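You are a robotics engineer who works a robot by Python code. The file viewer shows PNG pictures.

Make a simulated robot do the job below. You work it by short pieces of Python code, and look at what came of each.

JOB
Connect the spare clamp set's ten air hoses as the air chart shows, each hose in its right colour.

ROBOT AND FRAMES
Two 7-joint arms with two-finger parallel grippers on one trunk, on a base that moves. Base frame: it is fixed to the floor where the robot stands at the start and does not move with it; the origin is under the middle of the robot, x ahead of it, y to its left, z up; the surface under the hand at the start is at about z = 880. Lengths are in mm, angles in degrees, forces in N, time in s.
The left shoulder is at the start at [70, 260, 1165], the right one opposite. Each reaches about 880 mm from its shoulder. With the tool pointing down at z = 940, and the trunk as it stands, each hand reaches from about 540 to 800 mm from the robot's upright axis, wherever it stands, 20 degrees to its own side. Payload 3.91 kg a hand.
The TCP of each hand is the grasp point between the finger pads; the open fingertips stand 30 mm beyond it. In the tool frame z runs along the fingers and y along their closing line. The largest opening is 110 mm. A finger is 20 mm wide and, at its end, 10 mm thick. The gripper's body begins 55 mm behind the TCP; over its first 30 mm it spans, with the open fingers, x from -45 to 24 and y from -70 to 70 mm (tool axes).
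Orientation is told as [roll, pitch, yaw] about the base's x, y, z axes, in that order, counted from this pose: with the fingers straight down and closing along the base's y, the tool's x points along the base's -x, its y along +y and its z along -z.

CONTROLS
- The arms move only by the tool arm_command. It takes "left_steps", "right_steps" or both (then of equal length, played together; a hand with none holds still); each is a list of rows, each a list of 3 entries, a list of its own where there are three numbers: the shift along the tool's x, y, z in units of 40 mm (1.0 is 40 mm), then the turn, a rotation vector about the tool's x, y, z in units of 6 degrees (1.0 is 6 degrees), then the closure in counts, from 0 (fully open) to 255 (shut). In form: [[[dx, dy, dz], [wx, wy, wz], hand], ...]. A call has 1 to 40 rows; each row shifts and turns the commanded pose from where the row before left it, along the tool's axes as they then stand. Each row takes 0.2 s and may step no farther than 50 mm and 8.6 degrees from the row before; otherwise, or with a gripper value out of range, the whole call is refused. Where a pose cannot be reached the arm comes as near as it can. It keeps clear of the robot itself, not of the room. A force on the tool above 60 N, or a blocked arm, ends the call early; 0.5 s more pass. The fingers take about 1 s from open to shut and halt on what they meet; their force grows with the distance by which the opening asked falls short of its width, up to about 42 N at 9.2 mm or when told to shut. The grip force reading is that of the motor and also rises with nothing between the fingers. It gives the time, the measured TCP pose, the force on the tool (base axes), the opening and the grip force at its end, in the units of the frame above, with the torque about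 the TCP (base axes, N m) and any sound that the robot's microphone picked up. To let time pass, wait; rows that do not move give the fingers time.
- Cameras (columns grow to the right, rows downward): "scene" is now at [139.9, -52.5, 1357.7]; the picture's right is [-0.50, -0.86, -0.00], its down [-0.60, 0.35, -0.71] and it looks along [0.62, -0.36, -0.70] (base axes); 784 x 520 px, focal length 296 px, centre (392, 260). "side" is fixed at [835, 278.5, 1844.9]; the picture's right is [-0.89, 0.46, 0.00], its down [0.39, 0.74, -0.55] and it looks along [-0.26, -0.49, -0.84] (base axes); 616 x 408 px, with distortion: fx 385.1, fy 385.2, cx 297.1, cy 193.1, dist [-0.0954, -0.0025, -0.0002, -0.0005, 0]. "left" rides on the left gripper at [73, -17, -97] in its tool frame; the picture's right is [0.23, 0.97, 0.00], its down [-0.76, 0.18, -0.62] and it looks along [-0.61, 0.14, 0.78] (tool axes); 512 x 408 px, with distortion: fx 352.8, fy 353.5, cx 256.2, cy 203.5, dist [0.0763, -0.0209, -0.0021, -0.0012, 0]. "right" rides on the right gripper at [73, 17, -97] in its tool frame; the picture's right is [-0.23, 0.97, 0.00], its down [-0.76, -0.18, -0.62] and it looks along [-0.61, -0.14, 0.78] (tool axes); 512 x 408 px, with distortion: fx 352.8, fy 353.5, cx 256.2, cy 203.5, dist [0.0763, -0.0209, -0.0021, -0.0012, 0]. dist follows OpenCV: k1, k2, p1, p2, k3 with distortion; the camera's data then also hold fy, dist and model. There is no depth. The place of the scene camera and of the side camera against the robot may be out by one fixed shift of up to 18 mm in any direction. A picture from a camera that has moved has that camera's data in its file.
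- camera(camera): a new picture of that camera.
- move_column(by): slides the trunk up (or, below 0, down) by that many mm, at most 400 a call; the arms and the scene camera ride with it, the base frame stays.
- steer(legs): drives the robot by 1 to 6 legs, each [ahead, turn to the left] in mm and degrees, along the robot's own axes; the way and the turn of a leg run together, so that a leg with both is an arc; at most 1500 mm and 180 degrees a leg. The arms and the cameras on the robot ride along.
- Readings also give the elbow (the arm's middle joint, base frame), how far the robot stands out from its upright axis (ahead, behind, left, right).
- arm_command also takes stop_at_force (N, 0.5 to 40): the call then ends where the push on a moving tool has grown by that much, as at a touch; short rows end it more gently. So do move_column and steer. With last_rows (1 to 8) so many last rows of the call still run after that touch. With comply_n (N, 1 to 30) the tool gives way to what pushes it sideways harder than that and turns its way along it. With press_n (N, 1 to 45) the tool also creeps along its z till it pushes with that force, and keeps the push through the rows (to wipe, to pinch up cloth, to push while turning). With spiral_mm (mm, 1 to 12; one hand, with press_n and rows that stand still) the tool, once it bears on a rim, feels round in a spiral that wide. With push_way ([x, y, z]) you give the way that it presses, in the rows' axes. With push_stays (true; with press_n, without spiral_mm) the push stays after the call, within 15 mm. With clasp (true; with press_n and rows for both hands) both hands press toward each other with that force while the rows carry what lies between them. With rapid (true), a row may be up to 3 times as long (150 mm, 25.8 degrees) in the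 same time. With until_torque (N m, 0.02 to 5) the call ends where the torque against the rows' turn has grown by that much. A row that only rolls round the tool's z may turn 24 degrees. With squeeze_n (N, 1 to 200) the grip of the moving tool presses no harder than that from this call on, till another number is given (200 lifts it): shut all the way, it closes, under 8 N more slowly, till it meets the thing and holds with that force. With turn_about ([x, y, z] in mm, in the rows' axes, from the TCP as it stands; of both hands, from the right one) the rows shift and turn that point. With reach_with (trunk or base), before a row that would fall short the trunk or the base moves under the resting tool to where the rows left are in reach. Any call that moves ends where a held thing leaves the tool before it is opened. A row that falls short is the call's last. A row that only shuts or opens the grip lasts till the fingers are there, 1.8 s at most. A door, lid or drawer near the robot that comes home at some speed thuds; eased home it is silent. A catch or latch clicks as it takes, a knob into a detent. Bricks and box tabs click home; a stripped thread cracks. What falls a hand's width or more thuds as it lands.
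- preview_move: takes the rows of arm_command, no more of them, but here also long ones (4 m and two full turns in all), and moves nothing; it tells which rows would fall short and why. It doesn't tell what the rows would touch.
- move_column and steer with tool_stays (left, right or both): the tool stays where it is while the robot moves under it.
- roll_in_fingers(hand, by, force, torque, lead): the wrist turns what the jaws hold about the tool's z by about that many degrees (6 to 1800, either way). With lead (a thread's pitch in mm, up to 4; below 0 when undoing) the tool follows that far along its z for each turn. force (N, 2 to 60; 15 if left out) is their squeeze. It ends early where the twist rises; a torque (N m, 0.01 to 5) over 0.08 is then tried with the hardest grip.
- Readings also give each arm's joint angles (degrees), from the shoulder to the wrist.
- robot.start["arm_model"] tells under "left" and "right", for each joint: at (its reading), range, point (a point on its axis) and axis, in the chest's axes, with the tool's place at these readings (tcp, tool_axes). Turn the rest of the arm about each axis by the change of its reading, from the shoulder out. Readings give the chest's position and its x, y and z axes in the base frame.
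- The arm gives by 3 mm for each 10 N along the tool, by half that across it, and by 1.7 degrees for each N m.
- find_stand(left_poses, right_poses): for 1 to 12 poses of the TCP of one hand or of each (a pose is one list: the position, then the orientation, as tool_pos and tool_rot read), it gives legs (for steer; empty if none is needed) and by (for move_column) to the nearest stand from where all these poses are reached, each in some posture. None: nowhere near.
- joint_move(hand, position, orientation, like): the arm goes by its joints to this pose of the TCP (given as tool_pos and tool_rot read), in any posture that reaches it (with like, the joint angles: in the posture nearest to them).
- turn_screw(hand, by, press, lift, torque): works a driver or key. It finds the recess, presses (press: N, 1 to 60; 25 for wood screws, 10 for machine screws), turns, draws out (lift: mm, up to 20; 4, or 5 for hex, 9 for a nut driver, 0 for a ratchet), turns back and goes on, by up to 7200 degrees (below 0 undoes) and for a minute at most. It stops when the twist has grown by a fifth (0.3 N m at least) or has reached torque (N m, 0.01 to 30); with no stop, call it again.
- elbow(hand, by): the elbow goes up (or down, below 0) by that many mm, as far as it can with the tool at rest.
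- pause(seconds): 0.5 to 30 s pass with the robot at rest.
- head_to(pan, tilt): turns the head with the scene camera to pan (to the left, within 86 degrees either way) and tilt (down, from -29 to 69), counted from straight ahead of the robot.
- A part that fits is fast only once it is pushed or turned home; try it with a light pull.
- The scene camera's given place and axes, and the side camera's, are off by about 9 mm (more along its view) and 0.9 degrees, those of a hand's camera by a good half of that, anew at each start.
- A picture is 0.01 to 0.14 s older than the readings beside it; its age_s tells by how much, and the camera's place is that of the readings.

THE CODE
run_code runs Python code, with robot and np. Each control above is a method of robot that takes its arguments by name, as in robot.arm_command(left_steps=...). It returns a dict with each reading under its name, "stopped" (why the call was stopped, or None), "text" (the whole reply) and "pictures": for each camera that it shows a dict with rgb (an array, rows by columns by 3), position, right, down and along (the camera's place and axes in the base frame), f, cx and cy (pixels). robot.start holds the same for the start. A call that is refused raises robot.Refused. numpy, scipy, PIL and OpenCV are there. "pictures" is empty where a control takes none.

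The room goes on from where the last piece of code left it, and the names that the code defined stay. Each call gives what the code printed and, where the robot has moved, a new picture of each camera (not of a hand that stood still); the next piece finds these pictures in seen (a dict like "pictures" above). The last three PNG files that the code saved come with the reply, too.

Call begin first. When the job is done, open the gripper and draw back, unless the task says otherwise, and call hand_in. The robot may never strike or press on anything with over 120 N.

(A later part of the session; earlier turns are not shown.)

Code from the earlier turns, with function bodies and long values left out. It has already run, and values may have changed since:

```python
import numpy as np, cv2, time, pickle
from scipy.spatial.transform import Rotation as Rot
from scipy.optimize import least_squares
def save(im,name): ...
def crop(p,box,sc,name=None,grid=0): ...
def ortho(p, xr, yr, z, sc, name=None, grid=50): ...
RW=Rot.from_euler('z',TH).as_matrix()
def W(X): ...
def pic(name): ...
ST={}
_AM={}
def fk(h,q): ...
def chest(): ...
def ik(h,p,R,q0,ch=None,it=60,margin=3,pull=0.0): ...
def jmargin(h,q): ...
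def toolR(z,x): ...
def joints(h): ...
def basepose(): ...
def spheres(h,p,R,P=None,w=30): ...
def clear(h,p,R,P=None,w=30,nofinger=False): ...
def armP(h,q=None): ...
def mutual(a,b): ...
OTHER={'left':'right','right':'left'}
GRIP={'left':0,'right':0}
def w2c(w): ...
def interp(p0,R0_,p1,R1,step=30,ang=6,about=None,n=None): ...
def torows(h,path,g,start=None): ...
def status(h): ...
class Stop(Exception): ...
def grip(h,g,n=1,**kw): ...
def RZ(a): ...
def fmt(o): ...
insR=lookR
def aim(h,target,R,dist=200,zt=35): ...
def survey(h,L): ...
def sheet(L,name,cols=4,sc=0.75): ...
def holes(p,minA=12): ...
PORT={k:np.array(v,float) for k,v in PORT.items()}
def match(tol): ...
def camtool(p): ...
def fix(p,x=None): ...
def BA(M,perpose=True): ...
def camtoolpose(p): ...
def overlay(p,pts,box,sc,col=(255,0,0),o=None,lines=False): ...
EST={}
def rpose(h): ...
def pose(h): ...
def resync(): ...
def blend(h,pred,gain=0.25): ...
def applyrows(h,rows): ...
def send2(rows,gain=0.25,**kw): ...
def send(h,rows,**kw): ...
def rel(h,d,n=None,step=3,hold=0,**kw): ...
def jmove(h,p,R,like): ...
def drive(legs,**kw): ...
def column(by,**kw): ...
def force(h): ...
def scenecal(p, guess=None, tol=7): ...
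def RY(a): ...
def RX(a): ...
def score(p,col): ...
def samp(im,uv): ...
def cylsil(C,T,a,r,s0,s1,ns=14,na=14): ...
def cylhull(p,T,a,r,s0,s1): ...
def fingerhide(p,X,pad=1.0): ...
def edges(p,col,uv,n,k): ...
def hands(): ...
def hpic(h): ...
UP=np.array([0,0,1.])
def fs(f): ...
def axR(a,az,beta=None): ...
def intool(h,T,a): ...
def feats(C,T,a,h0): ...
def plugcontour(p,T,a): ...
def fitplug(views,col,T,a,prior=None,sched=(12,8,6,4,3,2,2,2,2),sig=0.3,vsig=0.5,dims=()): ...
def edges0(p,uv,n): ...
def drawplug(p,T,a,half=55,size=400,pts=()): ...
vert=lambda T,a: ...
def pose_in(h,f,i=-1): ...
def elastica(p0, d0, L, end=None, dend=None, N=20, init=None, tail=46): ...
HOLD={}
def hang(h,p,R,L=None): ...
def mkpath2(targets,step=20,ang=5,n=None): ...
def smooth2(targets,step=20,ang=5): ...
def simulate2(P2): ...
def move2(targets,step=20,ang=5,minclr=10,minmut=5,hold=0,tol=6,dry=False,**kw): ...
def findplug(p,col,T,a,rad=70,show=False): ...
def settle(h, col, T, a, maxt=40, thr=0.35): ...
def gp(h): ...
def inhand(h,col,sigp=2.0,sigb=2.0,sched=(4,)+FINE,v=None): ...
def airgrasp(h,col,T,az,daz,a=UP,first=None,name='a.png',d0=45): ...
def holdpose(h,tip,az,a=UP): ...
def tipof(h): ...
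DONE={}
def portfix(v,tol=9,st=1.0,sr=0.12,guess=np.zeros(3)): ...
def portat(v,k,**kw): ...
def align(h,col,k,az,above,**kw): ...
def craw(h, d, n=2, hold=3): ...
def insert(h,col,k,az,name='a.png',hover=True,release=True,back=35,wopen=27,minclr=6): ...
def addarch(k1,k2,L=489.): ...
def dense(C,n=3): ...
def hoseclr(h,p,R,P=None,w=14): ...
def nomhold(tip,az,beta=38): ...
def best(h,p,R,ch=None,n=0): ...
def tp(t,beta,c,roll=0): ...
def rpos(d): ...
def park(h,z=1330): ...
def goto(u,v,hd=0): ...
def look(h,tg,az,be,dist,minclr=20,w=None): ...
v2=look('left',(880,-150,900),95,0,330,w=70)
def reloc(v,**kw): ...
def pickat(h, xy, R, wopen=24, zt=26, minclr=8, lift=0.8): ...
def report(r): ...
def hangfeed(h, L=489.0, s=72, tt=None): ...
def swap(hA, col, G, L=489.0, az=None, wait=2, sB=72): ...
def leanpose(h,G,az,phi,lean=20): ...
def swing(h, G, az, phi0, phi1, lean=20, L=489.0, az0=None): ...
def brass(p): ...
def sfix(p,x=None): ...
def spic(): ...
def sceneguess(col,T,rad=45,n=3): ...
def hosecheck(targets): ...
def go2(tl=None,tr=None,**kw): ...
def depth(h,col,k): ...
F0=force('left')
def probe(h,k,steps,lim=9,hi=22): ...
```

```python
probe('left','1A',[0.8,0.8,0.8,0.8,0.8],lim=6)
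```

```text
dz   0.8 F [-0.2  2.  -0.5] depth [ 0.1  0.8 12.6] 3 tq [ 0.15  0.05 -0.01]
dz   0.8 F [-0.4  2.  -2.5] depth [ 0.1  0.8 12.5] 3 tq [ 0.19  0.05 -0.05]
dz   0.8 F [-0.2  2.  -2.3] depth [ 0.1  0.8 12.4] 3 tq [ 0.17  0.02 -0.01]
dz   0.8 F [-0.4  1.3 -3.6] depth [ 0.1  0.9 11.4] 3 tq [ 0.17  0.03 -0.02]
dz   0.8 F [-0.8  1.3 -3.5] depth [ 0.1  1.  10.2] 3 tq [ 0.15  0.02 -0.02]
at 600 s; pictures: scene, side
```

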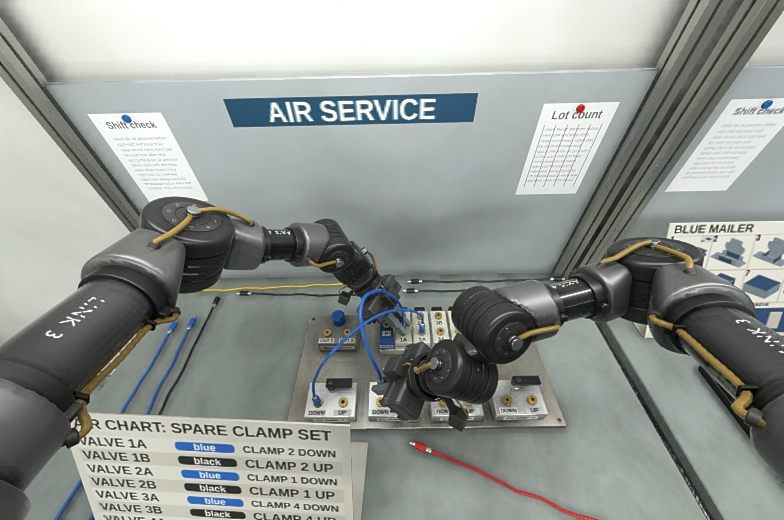

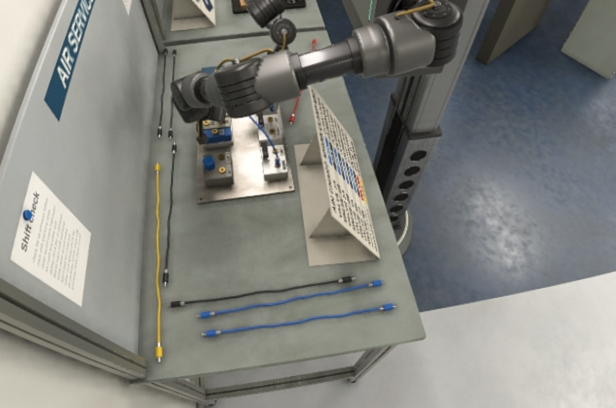

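```python
lib19=r'''
def seatcheck(v,col,k,X):
    f=fitplug([v],col,X-[0,0,12],UP,prior=lambda T,a:np.r_[(a-UP)/0.02,(T-X)[:2]/0.6],sched=(5,3,2,2,2,2))
    return f
def insert(h,col,k,az,name='a.png',hover=True,back=35,wopen=27,minclr=6):
    if hover: move2({h:holdpose(h,PORT[k]+[0,0,22],az)},step=12,ang=3,hold=2,minclr=minclr,minmut=0)
    v,f,X=align(h,col,k,az,22,tol=12,st=2);O=[drawplug(v,f['T'],f['a'],95,380,[X])]
    if f['inl']<0.6 or np.abs(X-PORT[k]).max()>6: save(O[0],name);raise Stop('doubtful fit')
    p,R=holdpose(h,X+[0,0,7],az);send(h,torows(h,interp(*pose(h),p,R,3,1)+[(p,R)]*2,GRIP[h]),gain=0)
    v,f,X=align(h,col,k,az,7,guess=X-PORT[k],st=0.6);O.append(drawplug(v,f['T'],f['a'],70,380,[X]))
    T,a=tipof(h);craw(h,X+[0,0,2]-T,hold=5);F0=force(h);z0=rpose(h)[0][2]-2
    def state(tag):
        F=force(h)-F0;d=z0-rpose(h)[0][2];return F,d,f'{tag}:{d:.1f}/{F[2]:.0f}N'
    craw(h,(0,0,-6),n=6);F,d,s_=state('in');log=[s_]
    if F[2]>5.5:
        v=hpic(h);O.append(drawplug(v,*tipof(h),70,380,[X]));save(np.hstack(O),name);craw(h,(0,0,11),n=4);print(log,F);raise Stop('on the rim')
    snap=False
    for i,dz in enumerate([4,3.5,3,2.5,2,2,2,2,2,2]):
        r=craw(h,(0,0,-dz),n=3);F,d,s_=state('push');log.append(s_)
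        if 'snap' in r['text']: snap=True
        if F[2]>(17 if snap else 24): break
    for i in range(4):
        if F[2]<3: break
        craw(h,(0,0,(F[2]-1.5)/2.4),n=4);F,d,s_=state('ease');log.append(s_)
    print('  ',' '.join(log),F.round(1))
    v=hpic(h);O.append(drawplug(v,*tipof(h),70,380,[X]))
    if not snap: save(np.hstack(O),name);raise Stop('no snap')
    DONE[k]=col;letgo(h,col,k,X,O,name,back,wopen)
def letgo(h,col,k,X,O,name='a.png',back=35,wopen=27):
    grip(h,w2c(wopen),n=4);HOLD.pop(h);p,R=pose(h);send(h,torows(h,interp(p,R,p-R[:,2]*back,R,7)+[(p-R[:,2]*back,R)],GRIP[h]),gain=0)
    v=hpic(h);O.append(drawplug(v,X-[0,0,12],UP,55,380));save(np.hstack(O),name);print('  seated',k,col)
'''
open('lib19.py','w').write(lib19); exec(lib19)
probe('left','1A',[-4,-3,-2,-2,-2,-2],hi=16)
probe('left','1A',[5,1.5]);DONE['1A']='blue';letgo('left','blue','1A',PORT['1A']+[0.2,-2.5,0],[],'b.png')
p,R=pose('left');go2((p+[30,70,80],R),None)
insert('right','blue','C2D',-115)
```

```text
dz  -4.0 F [-1.8  1.9 -0.3] depth [ 0.1  0.7 10.1] 3 tq [ 0.11  0.16 -0.05]
dz  -3.0 F [-1.6  3.   7.5] depth [ 0.1  0.5 10. ] 3 tq [ 0.03  0.21 -0.06]
dz  -2.0 F [-1.9  2.7  8.3] depth [ 0.1  0.5 10.9] 3 tq [ 0.    0.16 -0.08]
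dz  -2.0 F [-2.2  3.7  9.2] depth [ 0.1  0.6 12.5] 3 tq [ 0.07  0.17 -0.07]
dz  -2.0 F [-2.5  3.2 13.6] depth [ 0.1  0.4 12.4] 3 tq [ 0.02  0.2  -0.04]
dz  -2.0 F [-3.4  4.9 18.1] depth [ 0.   0.5 12.5] 3 tq [ 0.04  0.27 -0.05]
dz   5.0 F [-2.1  4.   6.7] depth [ 0.1  0.5 12.5] 3 tq [ 0.08  0.18 -0.03]
dz   1.5 F [-2.   3.6  3.1] depth [ 0.1  0.6 12.5] 3 tq [ 0.04  0.12 -0.06]
  seated 1A blue
  hose clr left ((14, 'finger', 'plug1A'), 0) / 21
  inhand right: centre [ 3.73  0.57 23.61] beta 37.8 ay 0.005 tip [18.45  0.46 42.57] n=[39] med=0.15 inl=0.9
  port C2D: shift [ 0.07 -2.41 -1.33] from ['C1U', 'C2D'] err [0.2 0.1]
  tip-port [-0.2   2.33 23.62] tilt [-0.   0.4]
  inhand right: centre [ 3.78  0.59 23.48] beta 37.9 ay 0.005 tip [18.52  0.47 42.42] n=[39] med=0.1 inl=0.97
  port C2D: shift [-1.06 -2.58 -1.48] from ['C1U', 'C2D'] err [0.3 0.1]
  tip-port [1.06 0.04 7.23] tilt [0.  0.1]
   >> ['heard: snap']
   in:3.4/4N push:4.9/7N push:7.8/12N push:10.0/9N push:10.5/15N push:10.5/19N ease:10.4/3N [-0.3  0.4  2.7]
  seated C2D blue
at 642 s; pictures: scene, right, left, side, b.png, a.png
```

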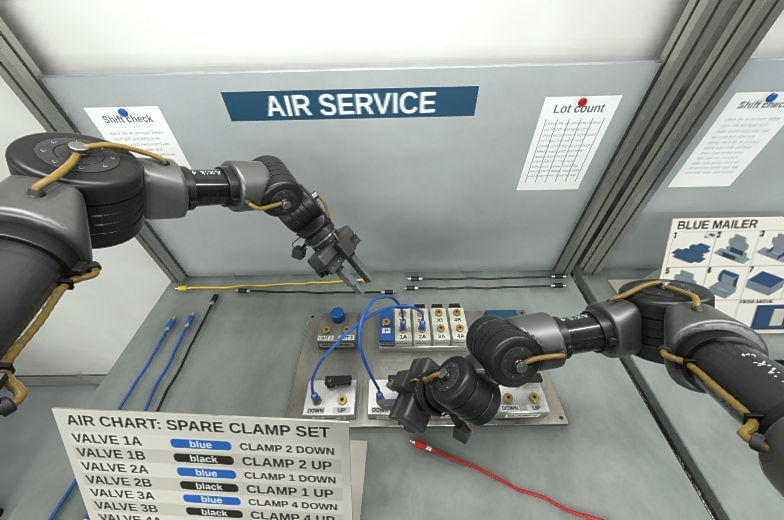

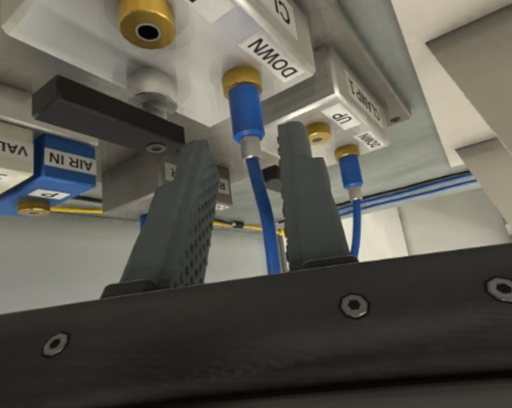

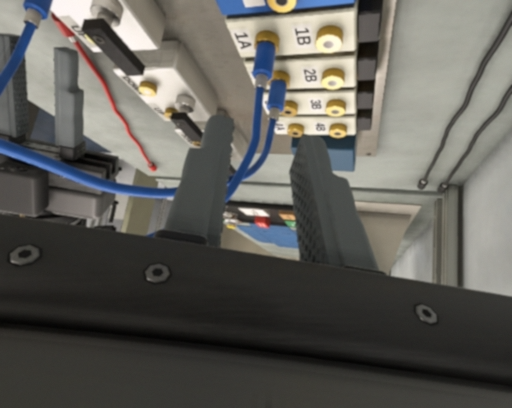

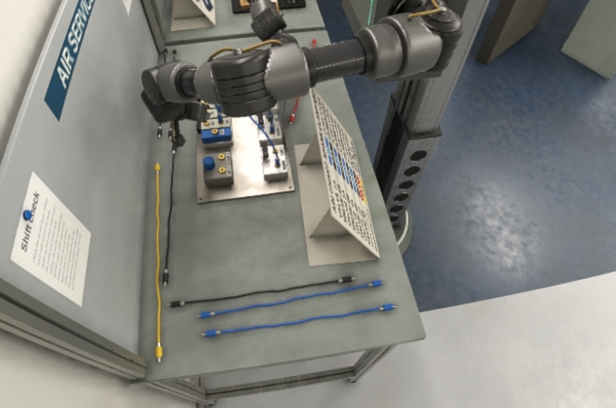

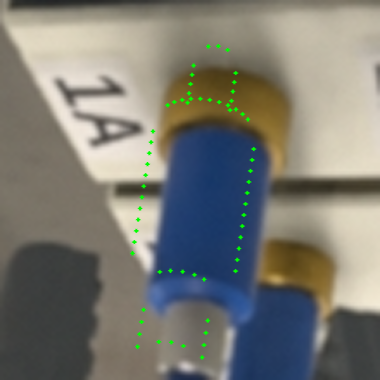

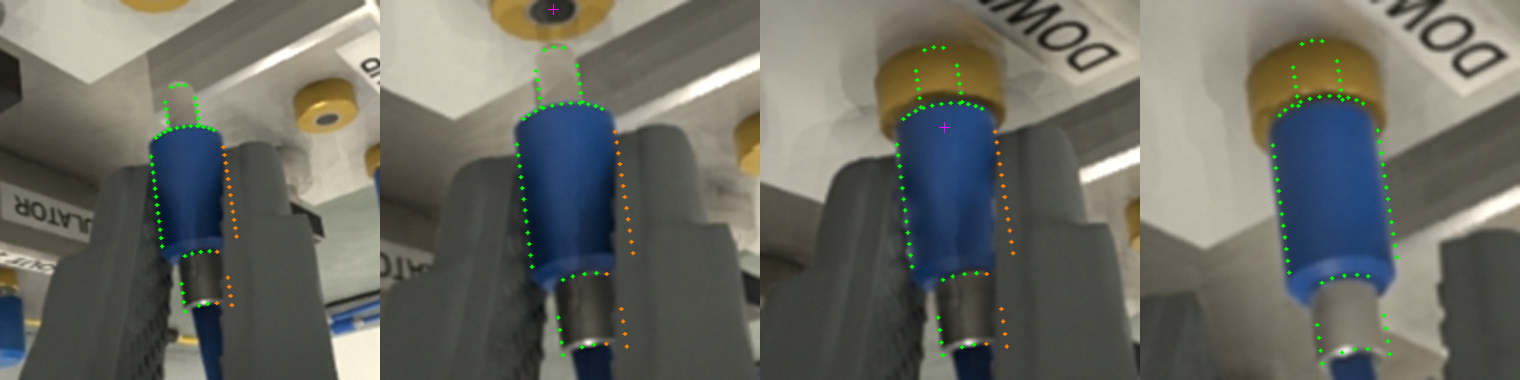

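```python
addarch('1A','C2D')
p,R=pose('right');go2(None,(p+[10,-110,90],R))
go2(park('left',1300),park('right',1300),step=30)
print(basepose(),chest()[0])
def nh(k,az,be=38): return nomhold(PORT[k]-[0,0,12],az,be)
K=[('right','3A',nh('3A',-90)),('left','C4D',nh('C4D',115)),('right','4A',nh('4A',-80)),('left','C3D',nh('C3D',100)),('left','3B',nh('3B',62)),('right','C4U',nh('C4U',-110)),('right','4B',nh('4B',-80)),('left','C3U',nh('C3U',138)),
('left','2B',nh('2B',62)),('right','C1U',nh('C1U',-120,33)),('left','1B',nh('1B',75)),('right','C2U',nh('C2U',-130,33)),
('left','blueL1 v',tp((1,0,0),90,(820,272,887))),('left','blueL1 70',tp((1,0,0),65,(820,272,887))),('left','blackL 60',tp((1,0,0),60,(910,186,887))),('left','black1',tp((0,1,0),90,(985,50,887),-6)),('right','black2',tp((0,-1,0),90,(985,-450,887),6)),('right','black2 r',tp((0,-1,0),90,(985,-780,887),6))]
sts=[(272,-347,1390,0),(272,-347,1390,-20),(272,-347,1390,20),(272,-347,1310,-20),(272,-347,1310,20),(250,-500,1390,0)]
for h,nm,(p,R) in K:
    o=[best(h,p,R,(np.array(s_[:3],float),RZ(s_[3])),n=2) for s_ in sts]
    print(f'{h[0]} {nm:10}',' | '.join('   none   ' if a is None else f"jm{a['jm']:3.0f} c{a['clr']:4.0f}" for a in o))
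```

```text
hose clr right ((16, 'finger', '1A-C2D'), 0) / 26
  hose clr left ((84, 'finger', '1A-C2D'), 0) / 44
  hose clr right ((111, 'finger', '1A-C2D'), 0) / 44
[ 271.77 -346.66    0.4 ] [ 271.26 -346.72 1390.4 ]
r 3A         jm 41 c 134 | jm 24 c 134 | jm 37 c 134 | jm 28 c 134 | jm 30 c 134 | jm 35 c 134
l C4D        jm 10 c  59 | jm 31 c  73 |    none    | jm 24 c  60 |    none    | jm 33 c  54
r 4A         jm 37 c 135 | jm 23 c 135 | jm 37 c 135 | jm 27 c 135 | jm 35 c 135 | jm 38 c 135
l C3D        jm 36 c  33 | jm 22 c  33 | jm 13 c  25 | jm 11 c  33 | jm 13 c  26 | jm 28 c  31
l 3B         jm  9 c  74 | jm 41 c  74 |    none    | jm 37 c  74 |    none    | jm 24 c  74
r C4U        jm 26 c 116 | jm 39 c 116 | jm 20 c 116 | jm 31 c 116 | jm  8 c 116 | jm 24 c 116
r 4B         jm 35 c 112 | jm 11 c 113 | jm 37 c 112 | jm 18 c 112 | jm 39 c 112 | jm 32 c 112
l C3U        jm  4 c  48 | jm 26 c  -8 | jm  1 c  23 | jm  9 c   9 | jm  2 c -27 | jm  7 c  57
l 2B         jm 16 c  74 | jm 41 c  74 |    none    | jm 36 c  74 |    none    | jm 27 c  74
r C1U        jm 27 c   3 | jm 11 c   3 | jm 24 c   3 | jm  7 c   3 | jm  5 c   3 | jm  5 c   3
l 1B         jm 30 c  97 | jm 37 c  97 |    none    | jm 39 c  81 |    none    | jm 35 c  97
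r C2U        jm 22 c  97 | jm 29 c  97 | jm  9 c  97 | jm 23 c  97 |    none    | jm 22 c  97
l blueL1 v   jm 16 c  58 | jm 38 c 107 |    none    | jm 26 c  70 |    none    |    none   
l blueL1 70  jm 36 c  82 | jm 36 c  97 | jm 30 c  33 | jm 39 c  88 | jm 40 c  51 |    none   
l blackL 60  jm 37 c  59 | jm 36 c  94 | jm  8 c -16 | jm 41 c  72 | jm 33 c  -0 |    none   
l black1        none    | jm 33 c  27 |    none    | jm 27 c  27 |    none    |    none   
r black2        none    |    none    | jm 30 c  26 |    none    | jm 26 c  26 |    none   
r black2 r      none    |    none    | jm 37 c  26 |    none    | jm 29 c  26 |    none
at 649 s; pictures: scene, right, left, side
```

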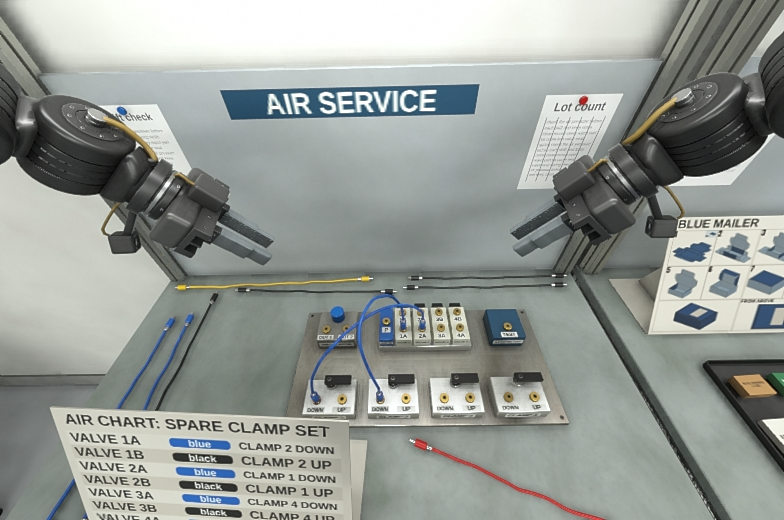

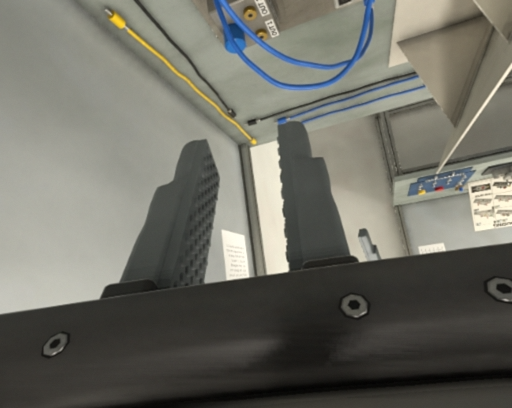

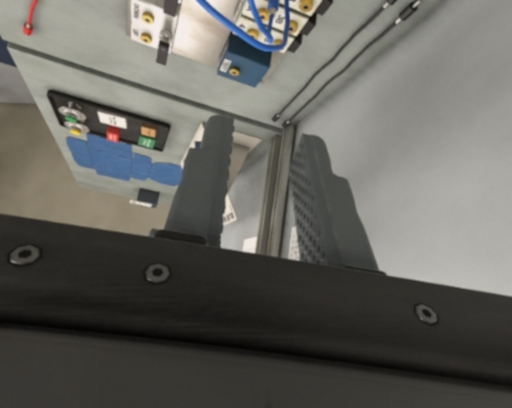

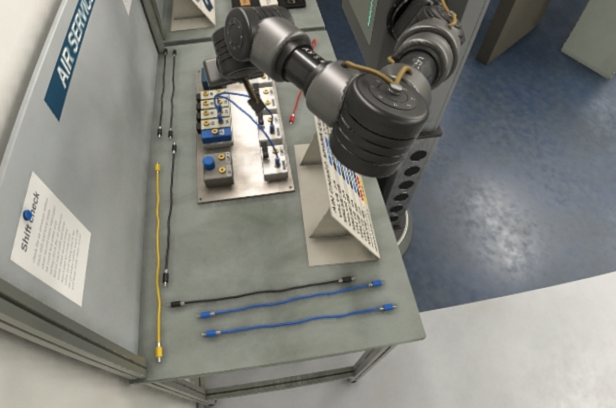

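```python
drive([[0,-16]])
v=look('right',(760,-540,950),-115,12,320,w=80);reloc(v)
move2({'right':park('right',1300)},step=30)
print(status('left'))
move2({'left':((790,60,1250),insR(50,10))},step=30)
v2=look('left',(850,235,885),10,-5,290,w=80);print(status('left'))
ortho(v2,(740,1020),(130,340),886,3.5,'a.png',grid=20);
```

```text
base [ 270.34 -348.08  -16.3 ]
reloc [ 0.7 -1.2  0. ] 0.26 6
left: p=[ 776.1 -282.  1295.1] z=[-0.06 -0.62 -0.78] x=[ 0.08  0.78 -0.62] F=[0.1 0.1 0.6] w=27.3 gf=0.0 q=[ 116.   56. -104.  123.  -49.   21.   90.] elb=[ 700.  107. 1496.] clr=(189.6, 'body', 'wall')
Traceback (most recent call last):
  File "code65", line 6, in <module>
    move2({'left':((790,60,1250),insR(50,10))},step=30)
    ~~~~~^^^^^^^^^^^^^^^^^^^^^^^^^^^^^^^^^^^^^^^^^^^^^^
  File "code37", line 36, in move2
    if sm['mut'][0]<minmut or any(sm[h]['clr'][0]<minclr or sm[h]['err']>8 for h in P2): raise Stop('check: '+str(sm))
                                                                                         ^^^^^^^^^^^^^^^^^^^^^^^^^^^^^
Stop: check: {'left': {'err': 21.3, 'clr': (171.5, 'j6', 'wall', 20), 'jm': 1, 'q': array([ 148.,   69., -146.,  104.,  -83.,   27.,    3.]), 'elb': array([ 605.,  191., 1513.])}, 'mut': (354.2, 'finger', 'finger', 0)}
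at 657 s; pictures: scene, right, left, side
```

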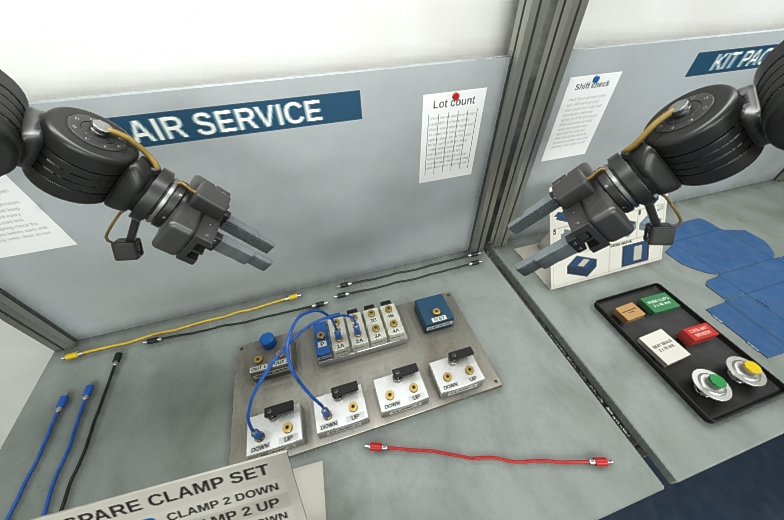

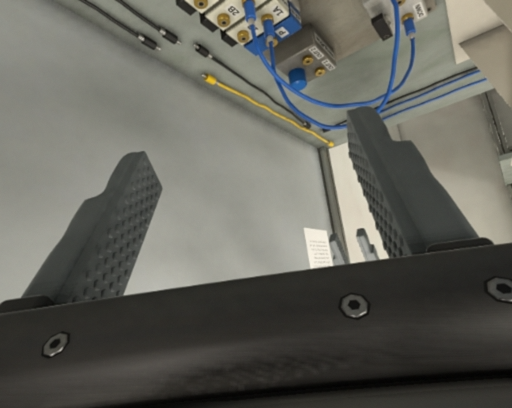

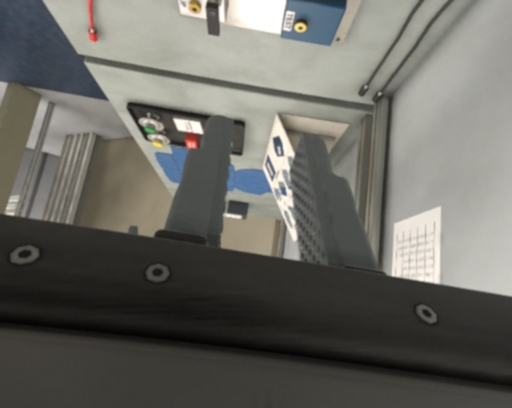

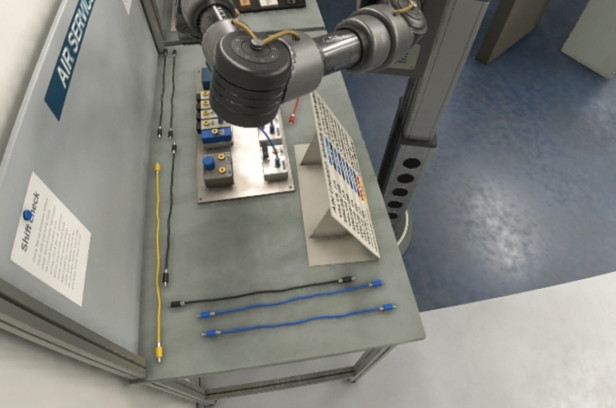

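```python
lib20=r'''
def iknull(h,p,R,q,ch=None,gain=10,cap=2.5):
    q,e,P=ik(h,p,R,q,ch,margin=1);rg=_AM[h]['rng'];mid=rg.mean(1);half=(rg[:,1]-rg[:,0])/2
    t,Rt,P_,A=fk(h,q);n=np.linalg.svd(np.vstack([np.cross(A,t-P_).T,200*A.T]))[2][-1]
    x=(q-mid)/half;g=-np.sign(x)*np.maximum(np.abs(x)-0.6,0)**2*6*gain*100/half
    return ik(h,p,R,q+n*np.clip(g@n,-cap,cap),ch,margin=1)
def simulate2(P2):
    q={h:joints(h) for h in OTHER};out={h:dict(err=0,clr=(1e9,),jm=1e9) for h in P2};wm=(1e9,);n=len(next(iter(P2.values())))
    for i in range(n):
        sp={}
        for h in OTHER:
            w=ST[h+'_gripper_width']
            if h in P2:
                p,R=P2[h][i];q[h],e,P=iknull(h,p,R,q[h]);o=out[h];o['err']=max(o['err'],round(float(e),1));c=clear(h,p,R,P,w,True)
                if c[0]<o['clr'][0]: o['clr']=c+(i,)
                o['jm']=min(o['jm'],round(jmargin(h,q[h]).min()));o['q']=q[h].round();o['elb']=P[3].round()
            else: p,R=pose(h);P=armP(h)
            sp[h]=spheres(h,p,R,P,w)
        m=mutual(sp['left'],sp['right'])
        if m[0]<wm[0]: wm=m+(i,)
    out['mut']=wm;return out
'''
open('lib20.py','w').write(lib20); exec(lib20)
for t in [((790,60,1250),insR(50,10)),((830,40,1180),insR(70,10)),((830,60,1150),insR(70,0)),((850,100,1120),insR(60,-5))]:
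    move2({'left':t},step=30,dry=True)
R=insR(10,-5);print(aim('left',(850,235,885),R,290))
```

```text
{'left': {'err': 21.3, 'clr': (171.5, 'j6', 'wall', 20), 'jm': 1, 'q': array([ 148.,   69., -146.,  104.,  -83.,   27.,    3.]), 'elb': array([ 605.,  191., 1513.])}, 'mut': (354.2, 'finger', 'finger', 0)}
{'left': {'err': 0.2, 'clr': (136.4, 'body', 'wall', 20), 'jm': 5, 'q': array([ 126.,   72., -129.,   99.,  -79.,   19.,   21.]), 'elb': array([ 631.,  187., 1466.])}, 'mut': (354.1, 'finger', 'finger', 0)}
{'left': {'err': 0.3, 'clr': (141.7, 'body', 'wall', 22), 'jm': 5, 'q': array([ 122.,   71., -131.,  103.,  -79.,    8.,   25.]), 'elb': array([ 635.,  186., 1459.])}, 'mut': (353.9, 'finger', 'finger', 0)}
{'left': {'err': 0.2, 'clr': (127.3, 'body', 'wall', 25), 'jm': 8, 'q': array([ 116.,   72., -129.,   96.,  -76.,    1.,    8.]), 'elb': array([ 637.,  187., 1443.])}, 'mut': (353.7, 'finger', 'finger', 0)}
[ 899.2   259.39 1045.38]
at 657 s; pictures: none, as the robot has not moved
```

```python
move2({'left':((830,-20,1170),RY(-12)@insR(70,12))},step=30)
v2=look('left',(870,235,885),10,-22,290,w=80);print(status('left'))
ortho(v2,(740,1020),(130,340),886,3.5,'a.png',grid=20);
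```

```text
left: p=[ 870.7  251.2 1053.9] z=[ 0.37  0.07 -0.93] x=[0.91 0.16 0.37] F=[-0.3  0.4  0.1] w=79.7 gf=0.1 q=[ 102.   88. -126.   80.  -46.   -3.  -71.] elb=[ 559.  236. 1396.] clr=(89.4, 'cam', 'postL')
at 666 s; pictures: scene, left, side, a.png
```

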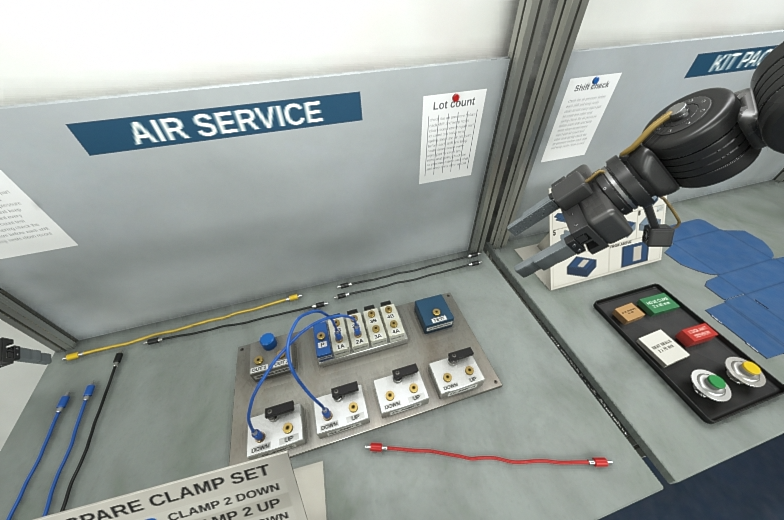

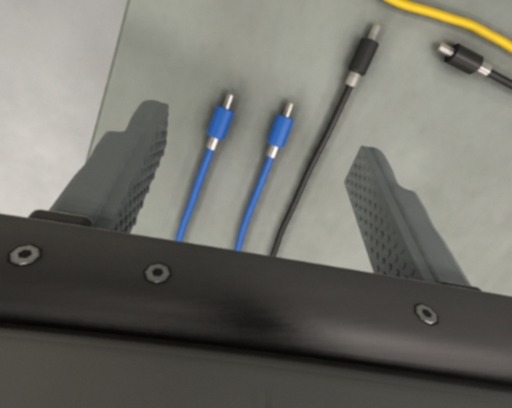

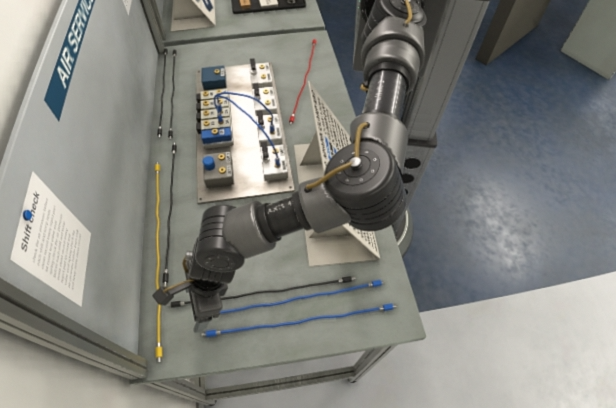

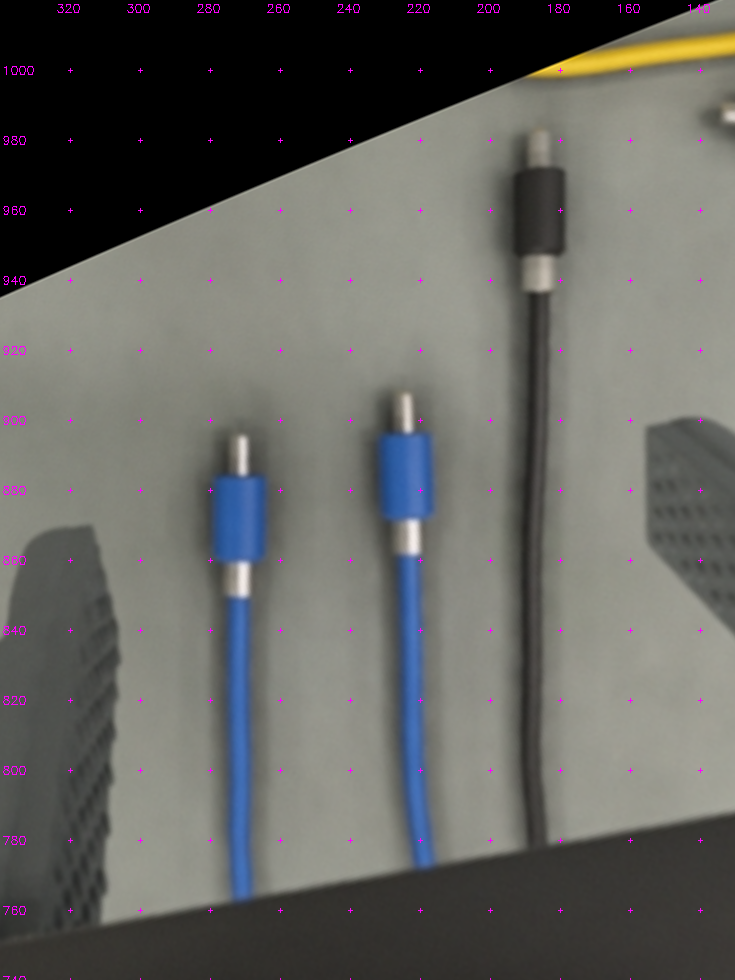

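```python
def chain(h,wps,step=25,ang=5):
    p,R=pose(h);path=[]
    for p1,R1 in wps: path+=interp(p,R,np.array(p1,float),R1,step,ang);p,R=np.array(p1,float),R1
    return simulate2({h:path})
def spline(h,wps,step=22,ang=4.5):
    from scipy.interpolate import PchipInterpolator
    from scipy.spatial.transform import Slerp
    Ps=[pose(h)[0]]+[np.array(w[0],float) for w in wps];Rs=Rot.from_matrix([pose(h)[1]]+[w[1] for w in wps])
    d=np.r_[0,np.cumsum([max(np.linalg.norm(Ps[i+1]-Ps[i])/step,np.degrees((Rs[i].inv()*Rs[i+1]).magnitude())/ang) for i in range(len(wps))])]
    n=int(np.ceil(d[-1]*1.5))+2;t=d[-1]*(1-np.cos(np.pi*np.arange(1,n+1)/n))/2;t=np.clip(t,0,d[-1])
    return list(zip(PchipInterpolator(d,np.array(Ps))(t),Slerp(d,Rs)(t).as_matrix()))
def route(h,wps,step=22,ang=4.5,minclr=15,dry=False):
    path=spline(h,wps,step,ang);sm=simulate2({h:path})
    if dry: print(sm);return
    if sm['mut'][0]<10 or sm[h]['clr'][0]<minclr or sm[h]['err']>8: raise Stop('check: '+str(sm))
    for i in range(0,len(path),40):
        r=send(h,torows(h,path[i:i+40],GRIP[h]))
        if r['stopped']: raise Stop(r['stopped']+status(h))
    if np.linalg.norm(pose(h)[0]-path[-1][0])>6: raise Stop('short '+status(h))
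v=pickat('left',(823.5,271.8),insR(0,-6))
HIGH=((790,-330,1570),RY(-12)@insR(90,20))
LIFTL=[((790,265,1080),insR(0,-15)),((790,200,1270),RY(-28)@insR(25,0)),((810,90,1450),RY(-35)@insR(60,10)),((810,-60,1560),RY(-30)@insR(80,18)),HIGH]
route('left',LIFTL,dry=True)
```

```text
touch at [ 0.4  0.2 -0.3]
left: p=[821.  272.2 911.3] z=[ 0.1  -0.   -0.99] x=[0.99 0.   0.1 ] F=[-0.1  0.9 -0.4] w=4.6 gf=42.1 q=[  70.   73. -126.   58.  -31.   19.  -75.] elb=[ 624.  189. 1333.] clr=(80.5, 'body', 'table')
{'left': {'err': 34.0, 'clr': (80.9, 'body', 'table', 0), 'jm': 1, 'q': array([-35., 146.,  85.,  96., -79.,  39.,  89.]), 'elb': array([ 646.,   10., 1667.])}, 'mut': (386.9, 'finger', 'body', 72)}
at 674 s; pictures: scene, left, side
```

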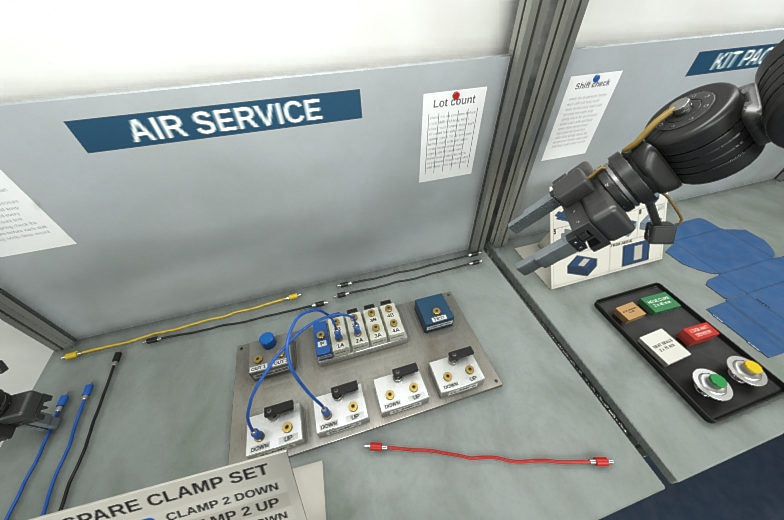

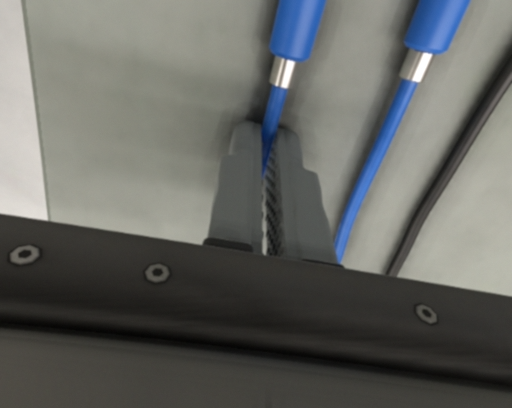

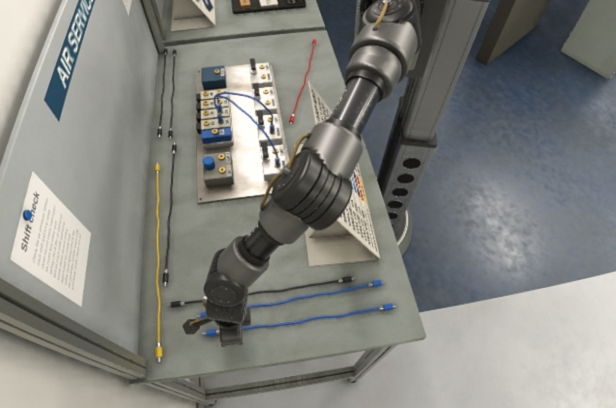

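```python
def preview(h,wps):
    p,R=pose(h);path=[]
    for p1,R1 in wps: path+=interp(p,R,np.array(p1,float),R1,60,10);p,R=np.array(p1,float),R1
    r=robot.preview_move(**{h+'_steps':torows(h,path[:40],GRIP[h])});print(len(path),r['text'][:500])
preview('left',LIFTL)
L2=[((800,250,1060),insR(5,-12)),((830,160,1220),RY(-25)@insR(30,0)),((870,50,1380),RY(-35)@insR(60,5)),((850,-70,1540),RY(-30)@insR(80,15)),HIGH]
route('left',L2,dry=True);preview('left',L2)
for wp_ in L2: print(best('left',*wp_) and fmt(best('left',*wp_)))
```

```text
20 left hand would fall short: row 19, 20 (row 19: joint 2, 5 at its end (1 is at the shoulder); short by 10.0 mm and 1.0 degrees; another posture of the arm reaches the last pose; with reach_with the robot looks for a place from which the rows are in reach)
{'left': {'err': 34.2, 'clr': (81.0, 'body', 'table', 0), 'jm': 1, 'q': array([-36., 146.,  87.,  95., -81.,  38.,  89.]), 'elb': array([ 651.,    9., 1664.])}, 'mut': (386.9, 'finger', 'body', 70)}
20 left hand would fall short: row 19, 20 (row 19: joint 2, 5 at its end (1 is at the shoulder); short by 20.0 mm and 1.0 degrees; another posture of the arm reaches the last pose; with reach_with the robot looks for a place from which the rows are in reach)
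jm=35 clr=171 q=[  6.  98. -36.  88. -49.   4. -70.] elb=[ 537.  241. 1431.]
jm=32 clr=232 q=[ 12. 115. -29. 111. -45.   3. -24.] elb=[ 505.  221. 1544.]
None
jm=3 clr=131 q=[ 167.   50. -130.   97.  -81.   33.   44.] elb=[ 563.  127. 1646.]
jm=15 clr=101 q=[ 155.   24. -115.   89.  -69.   50.   88.] elb=[ 603.  -40. 1716.]
at 674 s; pictures: scene, side
```

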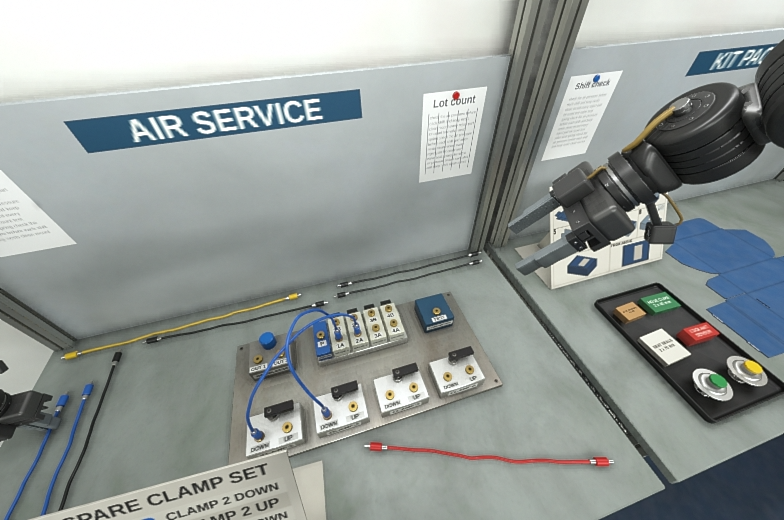

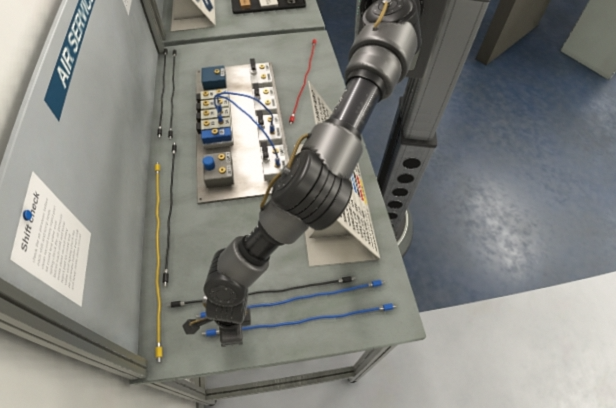

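```python
def fkW(h,q):
    cp,cR=chest();t,R,P,A=fk(h,q);return cR@t+cp,cR@R
def relaxed(h,p,qref,wt=(1,2,1,1,2,1,3)):
    r=least_squares(lambda q:np.r_[(fkW(h,q)[0]-p)*3,(q-qref)*np.array(wt)*.1],qref);return r.x
def freeroute(h,pts,qend,fr=None):
    q0=joints(h);out=[]
    for i,p in enumerate(pts):
        t=(i+1)/(len(pts)+1) if fr is None else fr[i];q=relaxed(h,np.array(p,float),q0+(np.array(qend)-q0)*t);pp,R=fkW(h,q);out.append((np.array(p,float),R));print('  ',p,q.round(),'z',R[:,2].round(2),'x',R[:,0].round(2))
    return out
HIGH=((800,-330,1565),RY(-12)@insR(88,25));o=best('left',*HIGH);print(fmt(o))
L3=freeroute('left',[(810,260,1060),(820,200,1230),(850,110,1400),(860,0,1530),(840,-150,1570)],o['q'],[.15,.3,.45,.6,.8])+[HIGH]
route('left',L3,dry=True);preview('left',L3)
```

```text
jm=16 clr=110 q=[ 151.   28. -111.   90.  -68.   47.   86.] elb=[ 623.  -21. 1698.]
   (810, 260, 1060) [  88.   87. -123.   55.  -43.   56.  -51.] z [ 0.27 -0.57 -0.78] x [ 0.79  0.59 -0.15]
   (820, 200, 1230) [  96.   94. -112.   59.  -47.   85.  -26.] z [ 0.34 -0.92 -0.2 ] x [ 0.74  0.4  -0.54]
   (850, 110, 1400) [ 118.   89. -108.   67.  -52.   90.   -2.] z [ 0.1  -0.99  0.07] x [ 0.76  0.04 -0.65]
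   (860, 0, 1530) [ 175.   51. -156.   84.  -68.   54.   22.] z [ 0.31 -0.49 -0.82] x [ 0.46  0.83 -0.32]
   (840, -150, 1570) [ 163.   45. -130.   89.  -67.   53.   54.] z [ 0.23 -0.52 -0.82] x [ 0.31  0.84 -0.45]
{'left': {'err': 14.9, 'clr': (80.6, 'body', 'table', 0), 'jm': 0, 'q': array([ 152.,   27., -112.,   90.,  -66.,   48.,   87.]), 'elb': array([ 620.,  -21., 1699.])}, 'mut': (387.6, 'finger', 'body', 92)}
29 left hand would fall short: row 12, 13, 14, 15 (row 12: joint 3 at its end (1 is at the shoulder); short by 12.0 mm and 2.0 degrees; another posture of the arm reaches the last pose; with reach_with the robot looks for a place from which the rows are in reach)
at 674 s; pictures: scene, side
```

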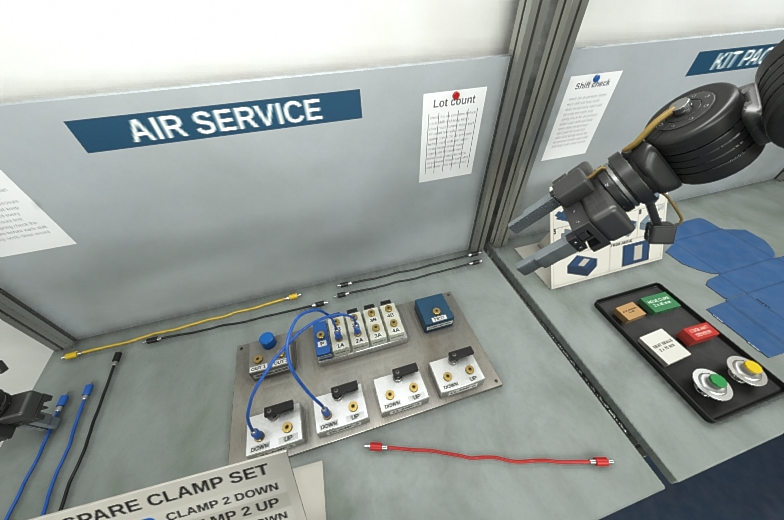

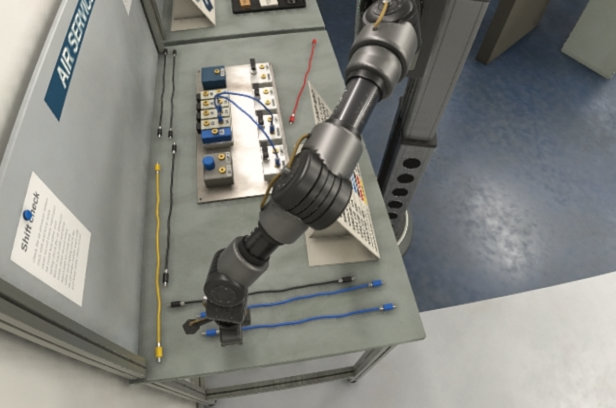

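```python
L4=[((815,265,1060),toolR((.35,.3,-.9),(1,0,0))),((850,220,1230),toolR((.55,.55,-.62),(1,.2,.3))),((890,130,1400),toolR((.7,.55,-.45),(0,.5,.8))),((900,0,1530),toolR((.8,.25,-.5),(0,1,.3))),((860,-170,1570),toolR((.55,-.15,-.8),(0,1,0))),HIGH]
for i in range(1,7): print(chain('left',L4[:i]))
route('left',L4,dry=True);preview('left',L4)
```

```text
{'left': {'err': 0.1, 'clr': (100.7, 'body', 'table', 0), 'jm': 23, 'q': array([  89.,   95., -110.,   95.,  -53.,  -24.,  -81.]), 'elb': array([ 513.,  250., 1386.])}, 'mut': (569.7, 'upper', 'body', 0)}
{'left': {'err': 0.3, 'clr': (100.7, 'body', 'table', 0), 'jm': 1, 'q': array([ 14.,  95., -14., 115., -82., -46., -44.]), 'elb': array([ 537.,  241., 1432.])}, 'mut': (569.7, 'upper', 'body', 0)}
{'left': {'err': 0.3, 'clr': (100.7, 'body', 'table', 0), 'jm': 1, 'q': array([-11., 131.,   6., 122., -71., -33.,  36.]), 'elb': array([ 564.,  134., 1639.])}, 'mut': (551.8, 'upper', 'upper', 25)}
{'left': {'err': 0.3, 'clr': (100.7, 'body', 'table', 0), 'jm': 1, 'q': array([ -4., 138.,  24., 116., -67.,  -9.,  59.]), 'elb': array([ 525.,  104., 1685.])}, 'mut': (543.2, 'upper', 'upper', 33)}
{'left': {'err': 0.3, 'clr': (100.7, 'body', 'table', 0), 'jm': 1, 'q': array([-13., 145.,  48.,  99., -69.,  30.,  71.]), 'elb': array([ 557.,   46., 1708.])}, 'mut': (516.0, 'body', 'body', 41)}
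{'left': {'err': 22.0, 'clr': (100.7, 'body', 'table', 0), 'jm': 1, 'q': array([-40., 146.,  91.,  93., -82.,  37.,  84.]), 'elb': array([ 667.,    4., 1651.])}, 'mut': (387.6, 'finger', 'body', 48)}
{'left': {'err': 21.7, 'clr': (80.9, 'body', 'table', 0), 'jm': 1, 'q': array([-39., 146.,  90.,  93., -81.,  37.,  85.]), 'elb': array([ 664.,    5., 1653.])}, 'mut': (387.6, 'finger', 'body', 80)}
23 left hand would fall short: row 22, 23 (row 22: joint 2, 5 at its end (1 is at the shoulder); short by 20.0 mm and 3.0 degrees; another posture of the arm reaches the last pose; with reach_with the robot looks for a place from which the rows are in reach)
at 674 s; pictures: scene, side
```

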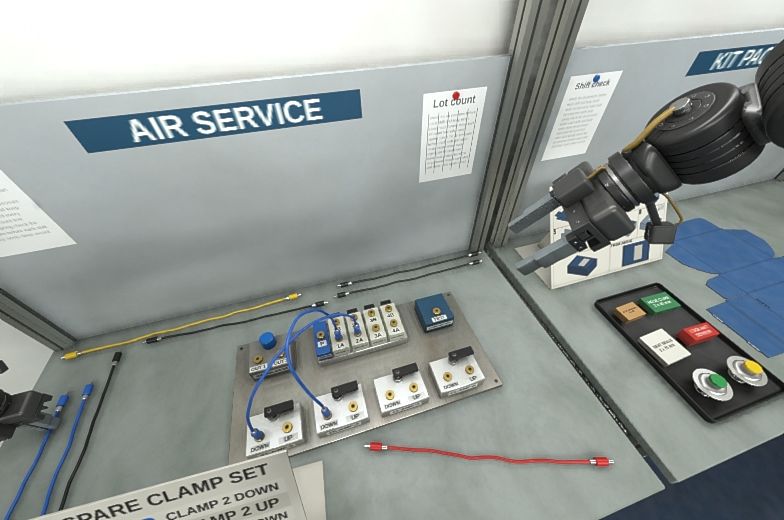

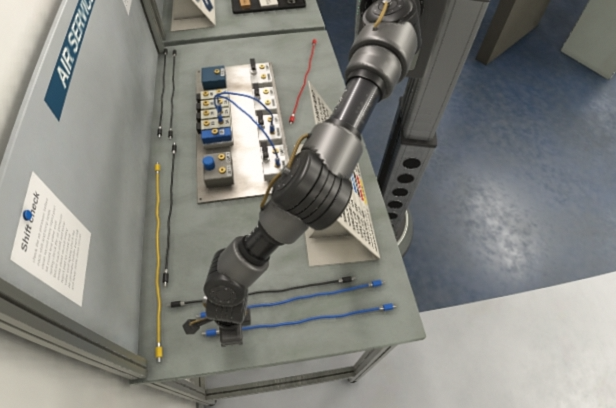

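```python
import copy
def whatif(h,hd,first,wps):
    sv=copy.deepcopy(ST);se=dict(EST);q=joints(h);cp,cR=chest();h0=basepose()[2]
    try:
        for p,R in interp(*pose(h),np.array(first[0],float),first[1],20,4): q,e,P=iknull(h,p,R,q)
        worst=(1e9,)
        for a in np.linspace(0,hd-h0,10):
            q,e,P=iknull(h,p,R,q,(cp,RZ(a)@cR));worst=min(worst,clear(h,p,R,P,5,True))
        ST['chest axes']=(RW@RZ(hd-h0)@cR).T.tolist();ST[h+'_joint angles']=q.tolist();EST[h]=(p,R);print(hd,'after turn',q.round(),round(e,1),worst)
        print('   ',simulate2({h:spline(h,wps)})[h])
    finally: ST.update(sv);EST.update(se)
HIGH=((780,-280,1565),RY(-12)@insR(92,22))
L5=[((800,220,1230),RY(-25)@insR(25,0)),((820,100,1420),RY(-30)@insR(60,8)),((820,-50,1550),RY(-25)@insR(80,18)),HIGH]
for hd in (5,15,25): whatif('left',hd,((800,265,1020),insR(0,-12)),L5)
```

```text
5 after turn [  84.   56. -107.   64.  -57.    5.  -84.] 0.0 (131.7, 'cam', 'postL')
    {'err': 0.3, 'clr': (108.3, 'j5', 'lamp', 49), 'jm': 2, 'q': array([ 146.,    9., -108.,   75.,  -63.,   54.,   78.]), 'elb': array([ 531.,  -29., 1707.])}
15 after turn [  84.   36. -109.   48.  -57.   11.  -89.] 0.1 (131.7, 'cam', 'postL')
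    {'err': 0.3, 'clr': (110.7, 'j5', 'lamp', 49), 'jm': 6, 'q': array([ 145.,   -3., -108.,   62.,  -61.,   60.,   71.]), 'elb': array([ 503.,  -68., 1698.])}
25 after turn [  82.    9. -133.   17.  -49.   39.  -86.] 0.3 (93.0, 'fore', 'chart')
    {'err': 0.3, 'clr': (95.7, 'fore', 'chart', 0), 'jm': 5, 'q': array([ 145.,  -17., -113.,   47.,  -54.,   72.,   68.]), 'elb': array([ 476., -115., 1679.])}
at 674 s; pictures: none, as the robot has not moved
```

```python
move2({'left':((800,265,1020),insR(0,-12))},step=20)
drive([[0,26]],tool_stays='left');print(status('left'))
route('left',L5[:2]);print(status('left'));s1=pic('side')
route('left',L5[2:]);print(status('left'))
crop(s1,(100,100,450,400),2,'a.png');
```

```text
base [ 273.63 -348.79   10.4 ]
left: p=[ 794.6  269.1 1019.3] z=[ 0.2   0.   -0.98] x=[0.98 0.01 0.2 ] F=[ 0.3 -0.5 -0.2] w=4.6 gf=42.2 q=[  88.   46. -115.   59.  -53.   10.  -82.] elb=[ 521.  225. 1365.] clr=(136.1, 'cam', 'postL')
left: p=[ 820.    99.9 1419.9] z=[ 0.43 -0.12 -0.89] x=[0.5  0.86 0.13] F=[ 0.5 -0.4 -0.3] w=4.6 gf=42.3 q=[ 134.   41. -114.   84.  -72.   24.    4.] elb=[ 477.  186. 1590.] clr=(190.6, 'body', 'wall')
left: p=[ 779.6 -280.  1564.9] z=[ 0.21 -0.37 -0.9 ] x=[ 0.05  0.93 -0.37] F=[-0.5 -0.4  0.4] w=4.6 gf=41.9 q=[ 144.    2. -104.   66.  -69.   56.   70.] elb=[ 520.  -52. 1698.] clr=(109.2, 'j5', 'lamp')
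at 696 s; pictures: scene, right, left, side, a.png
```

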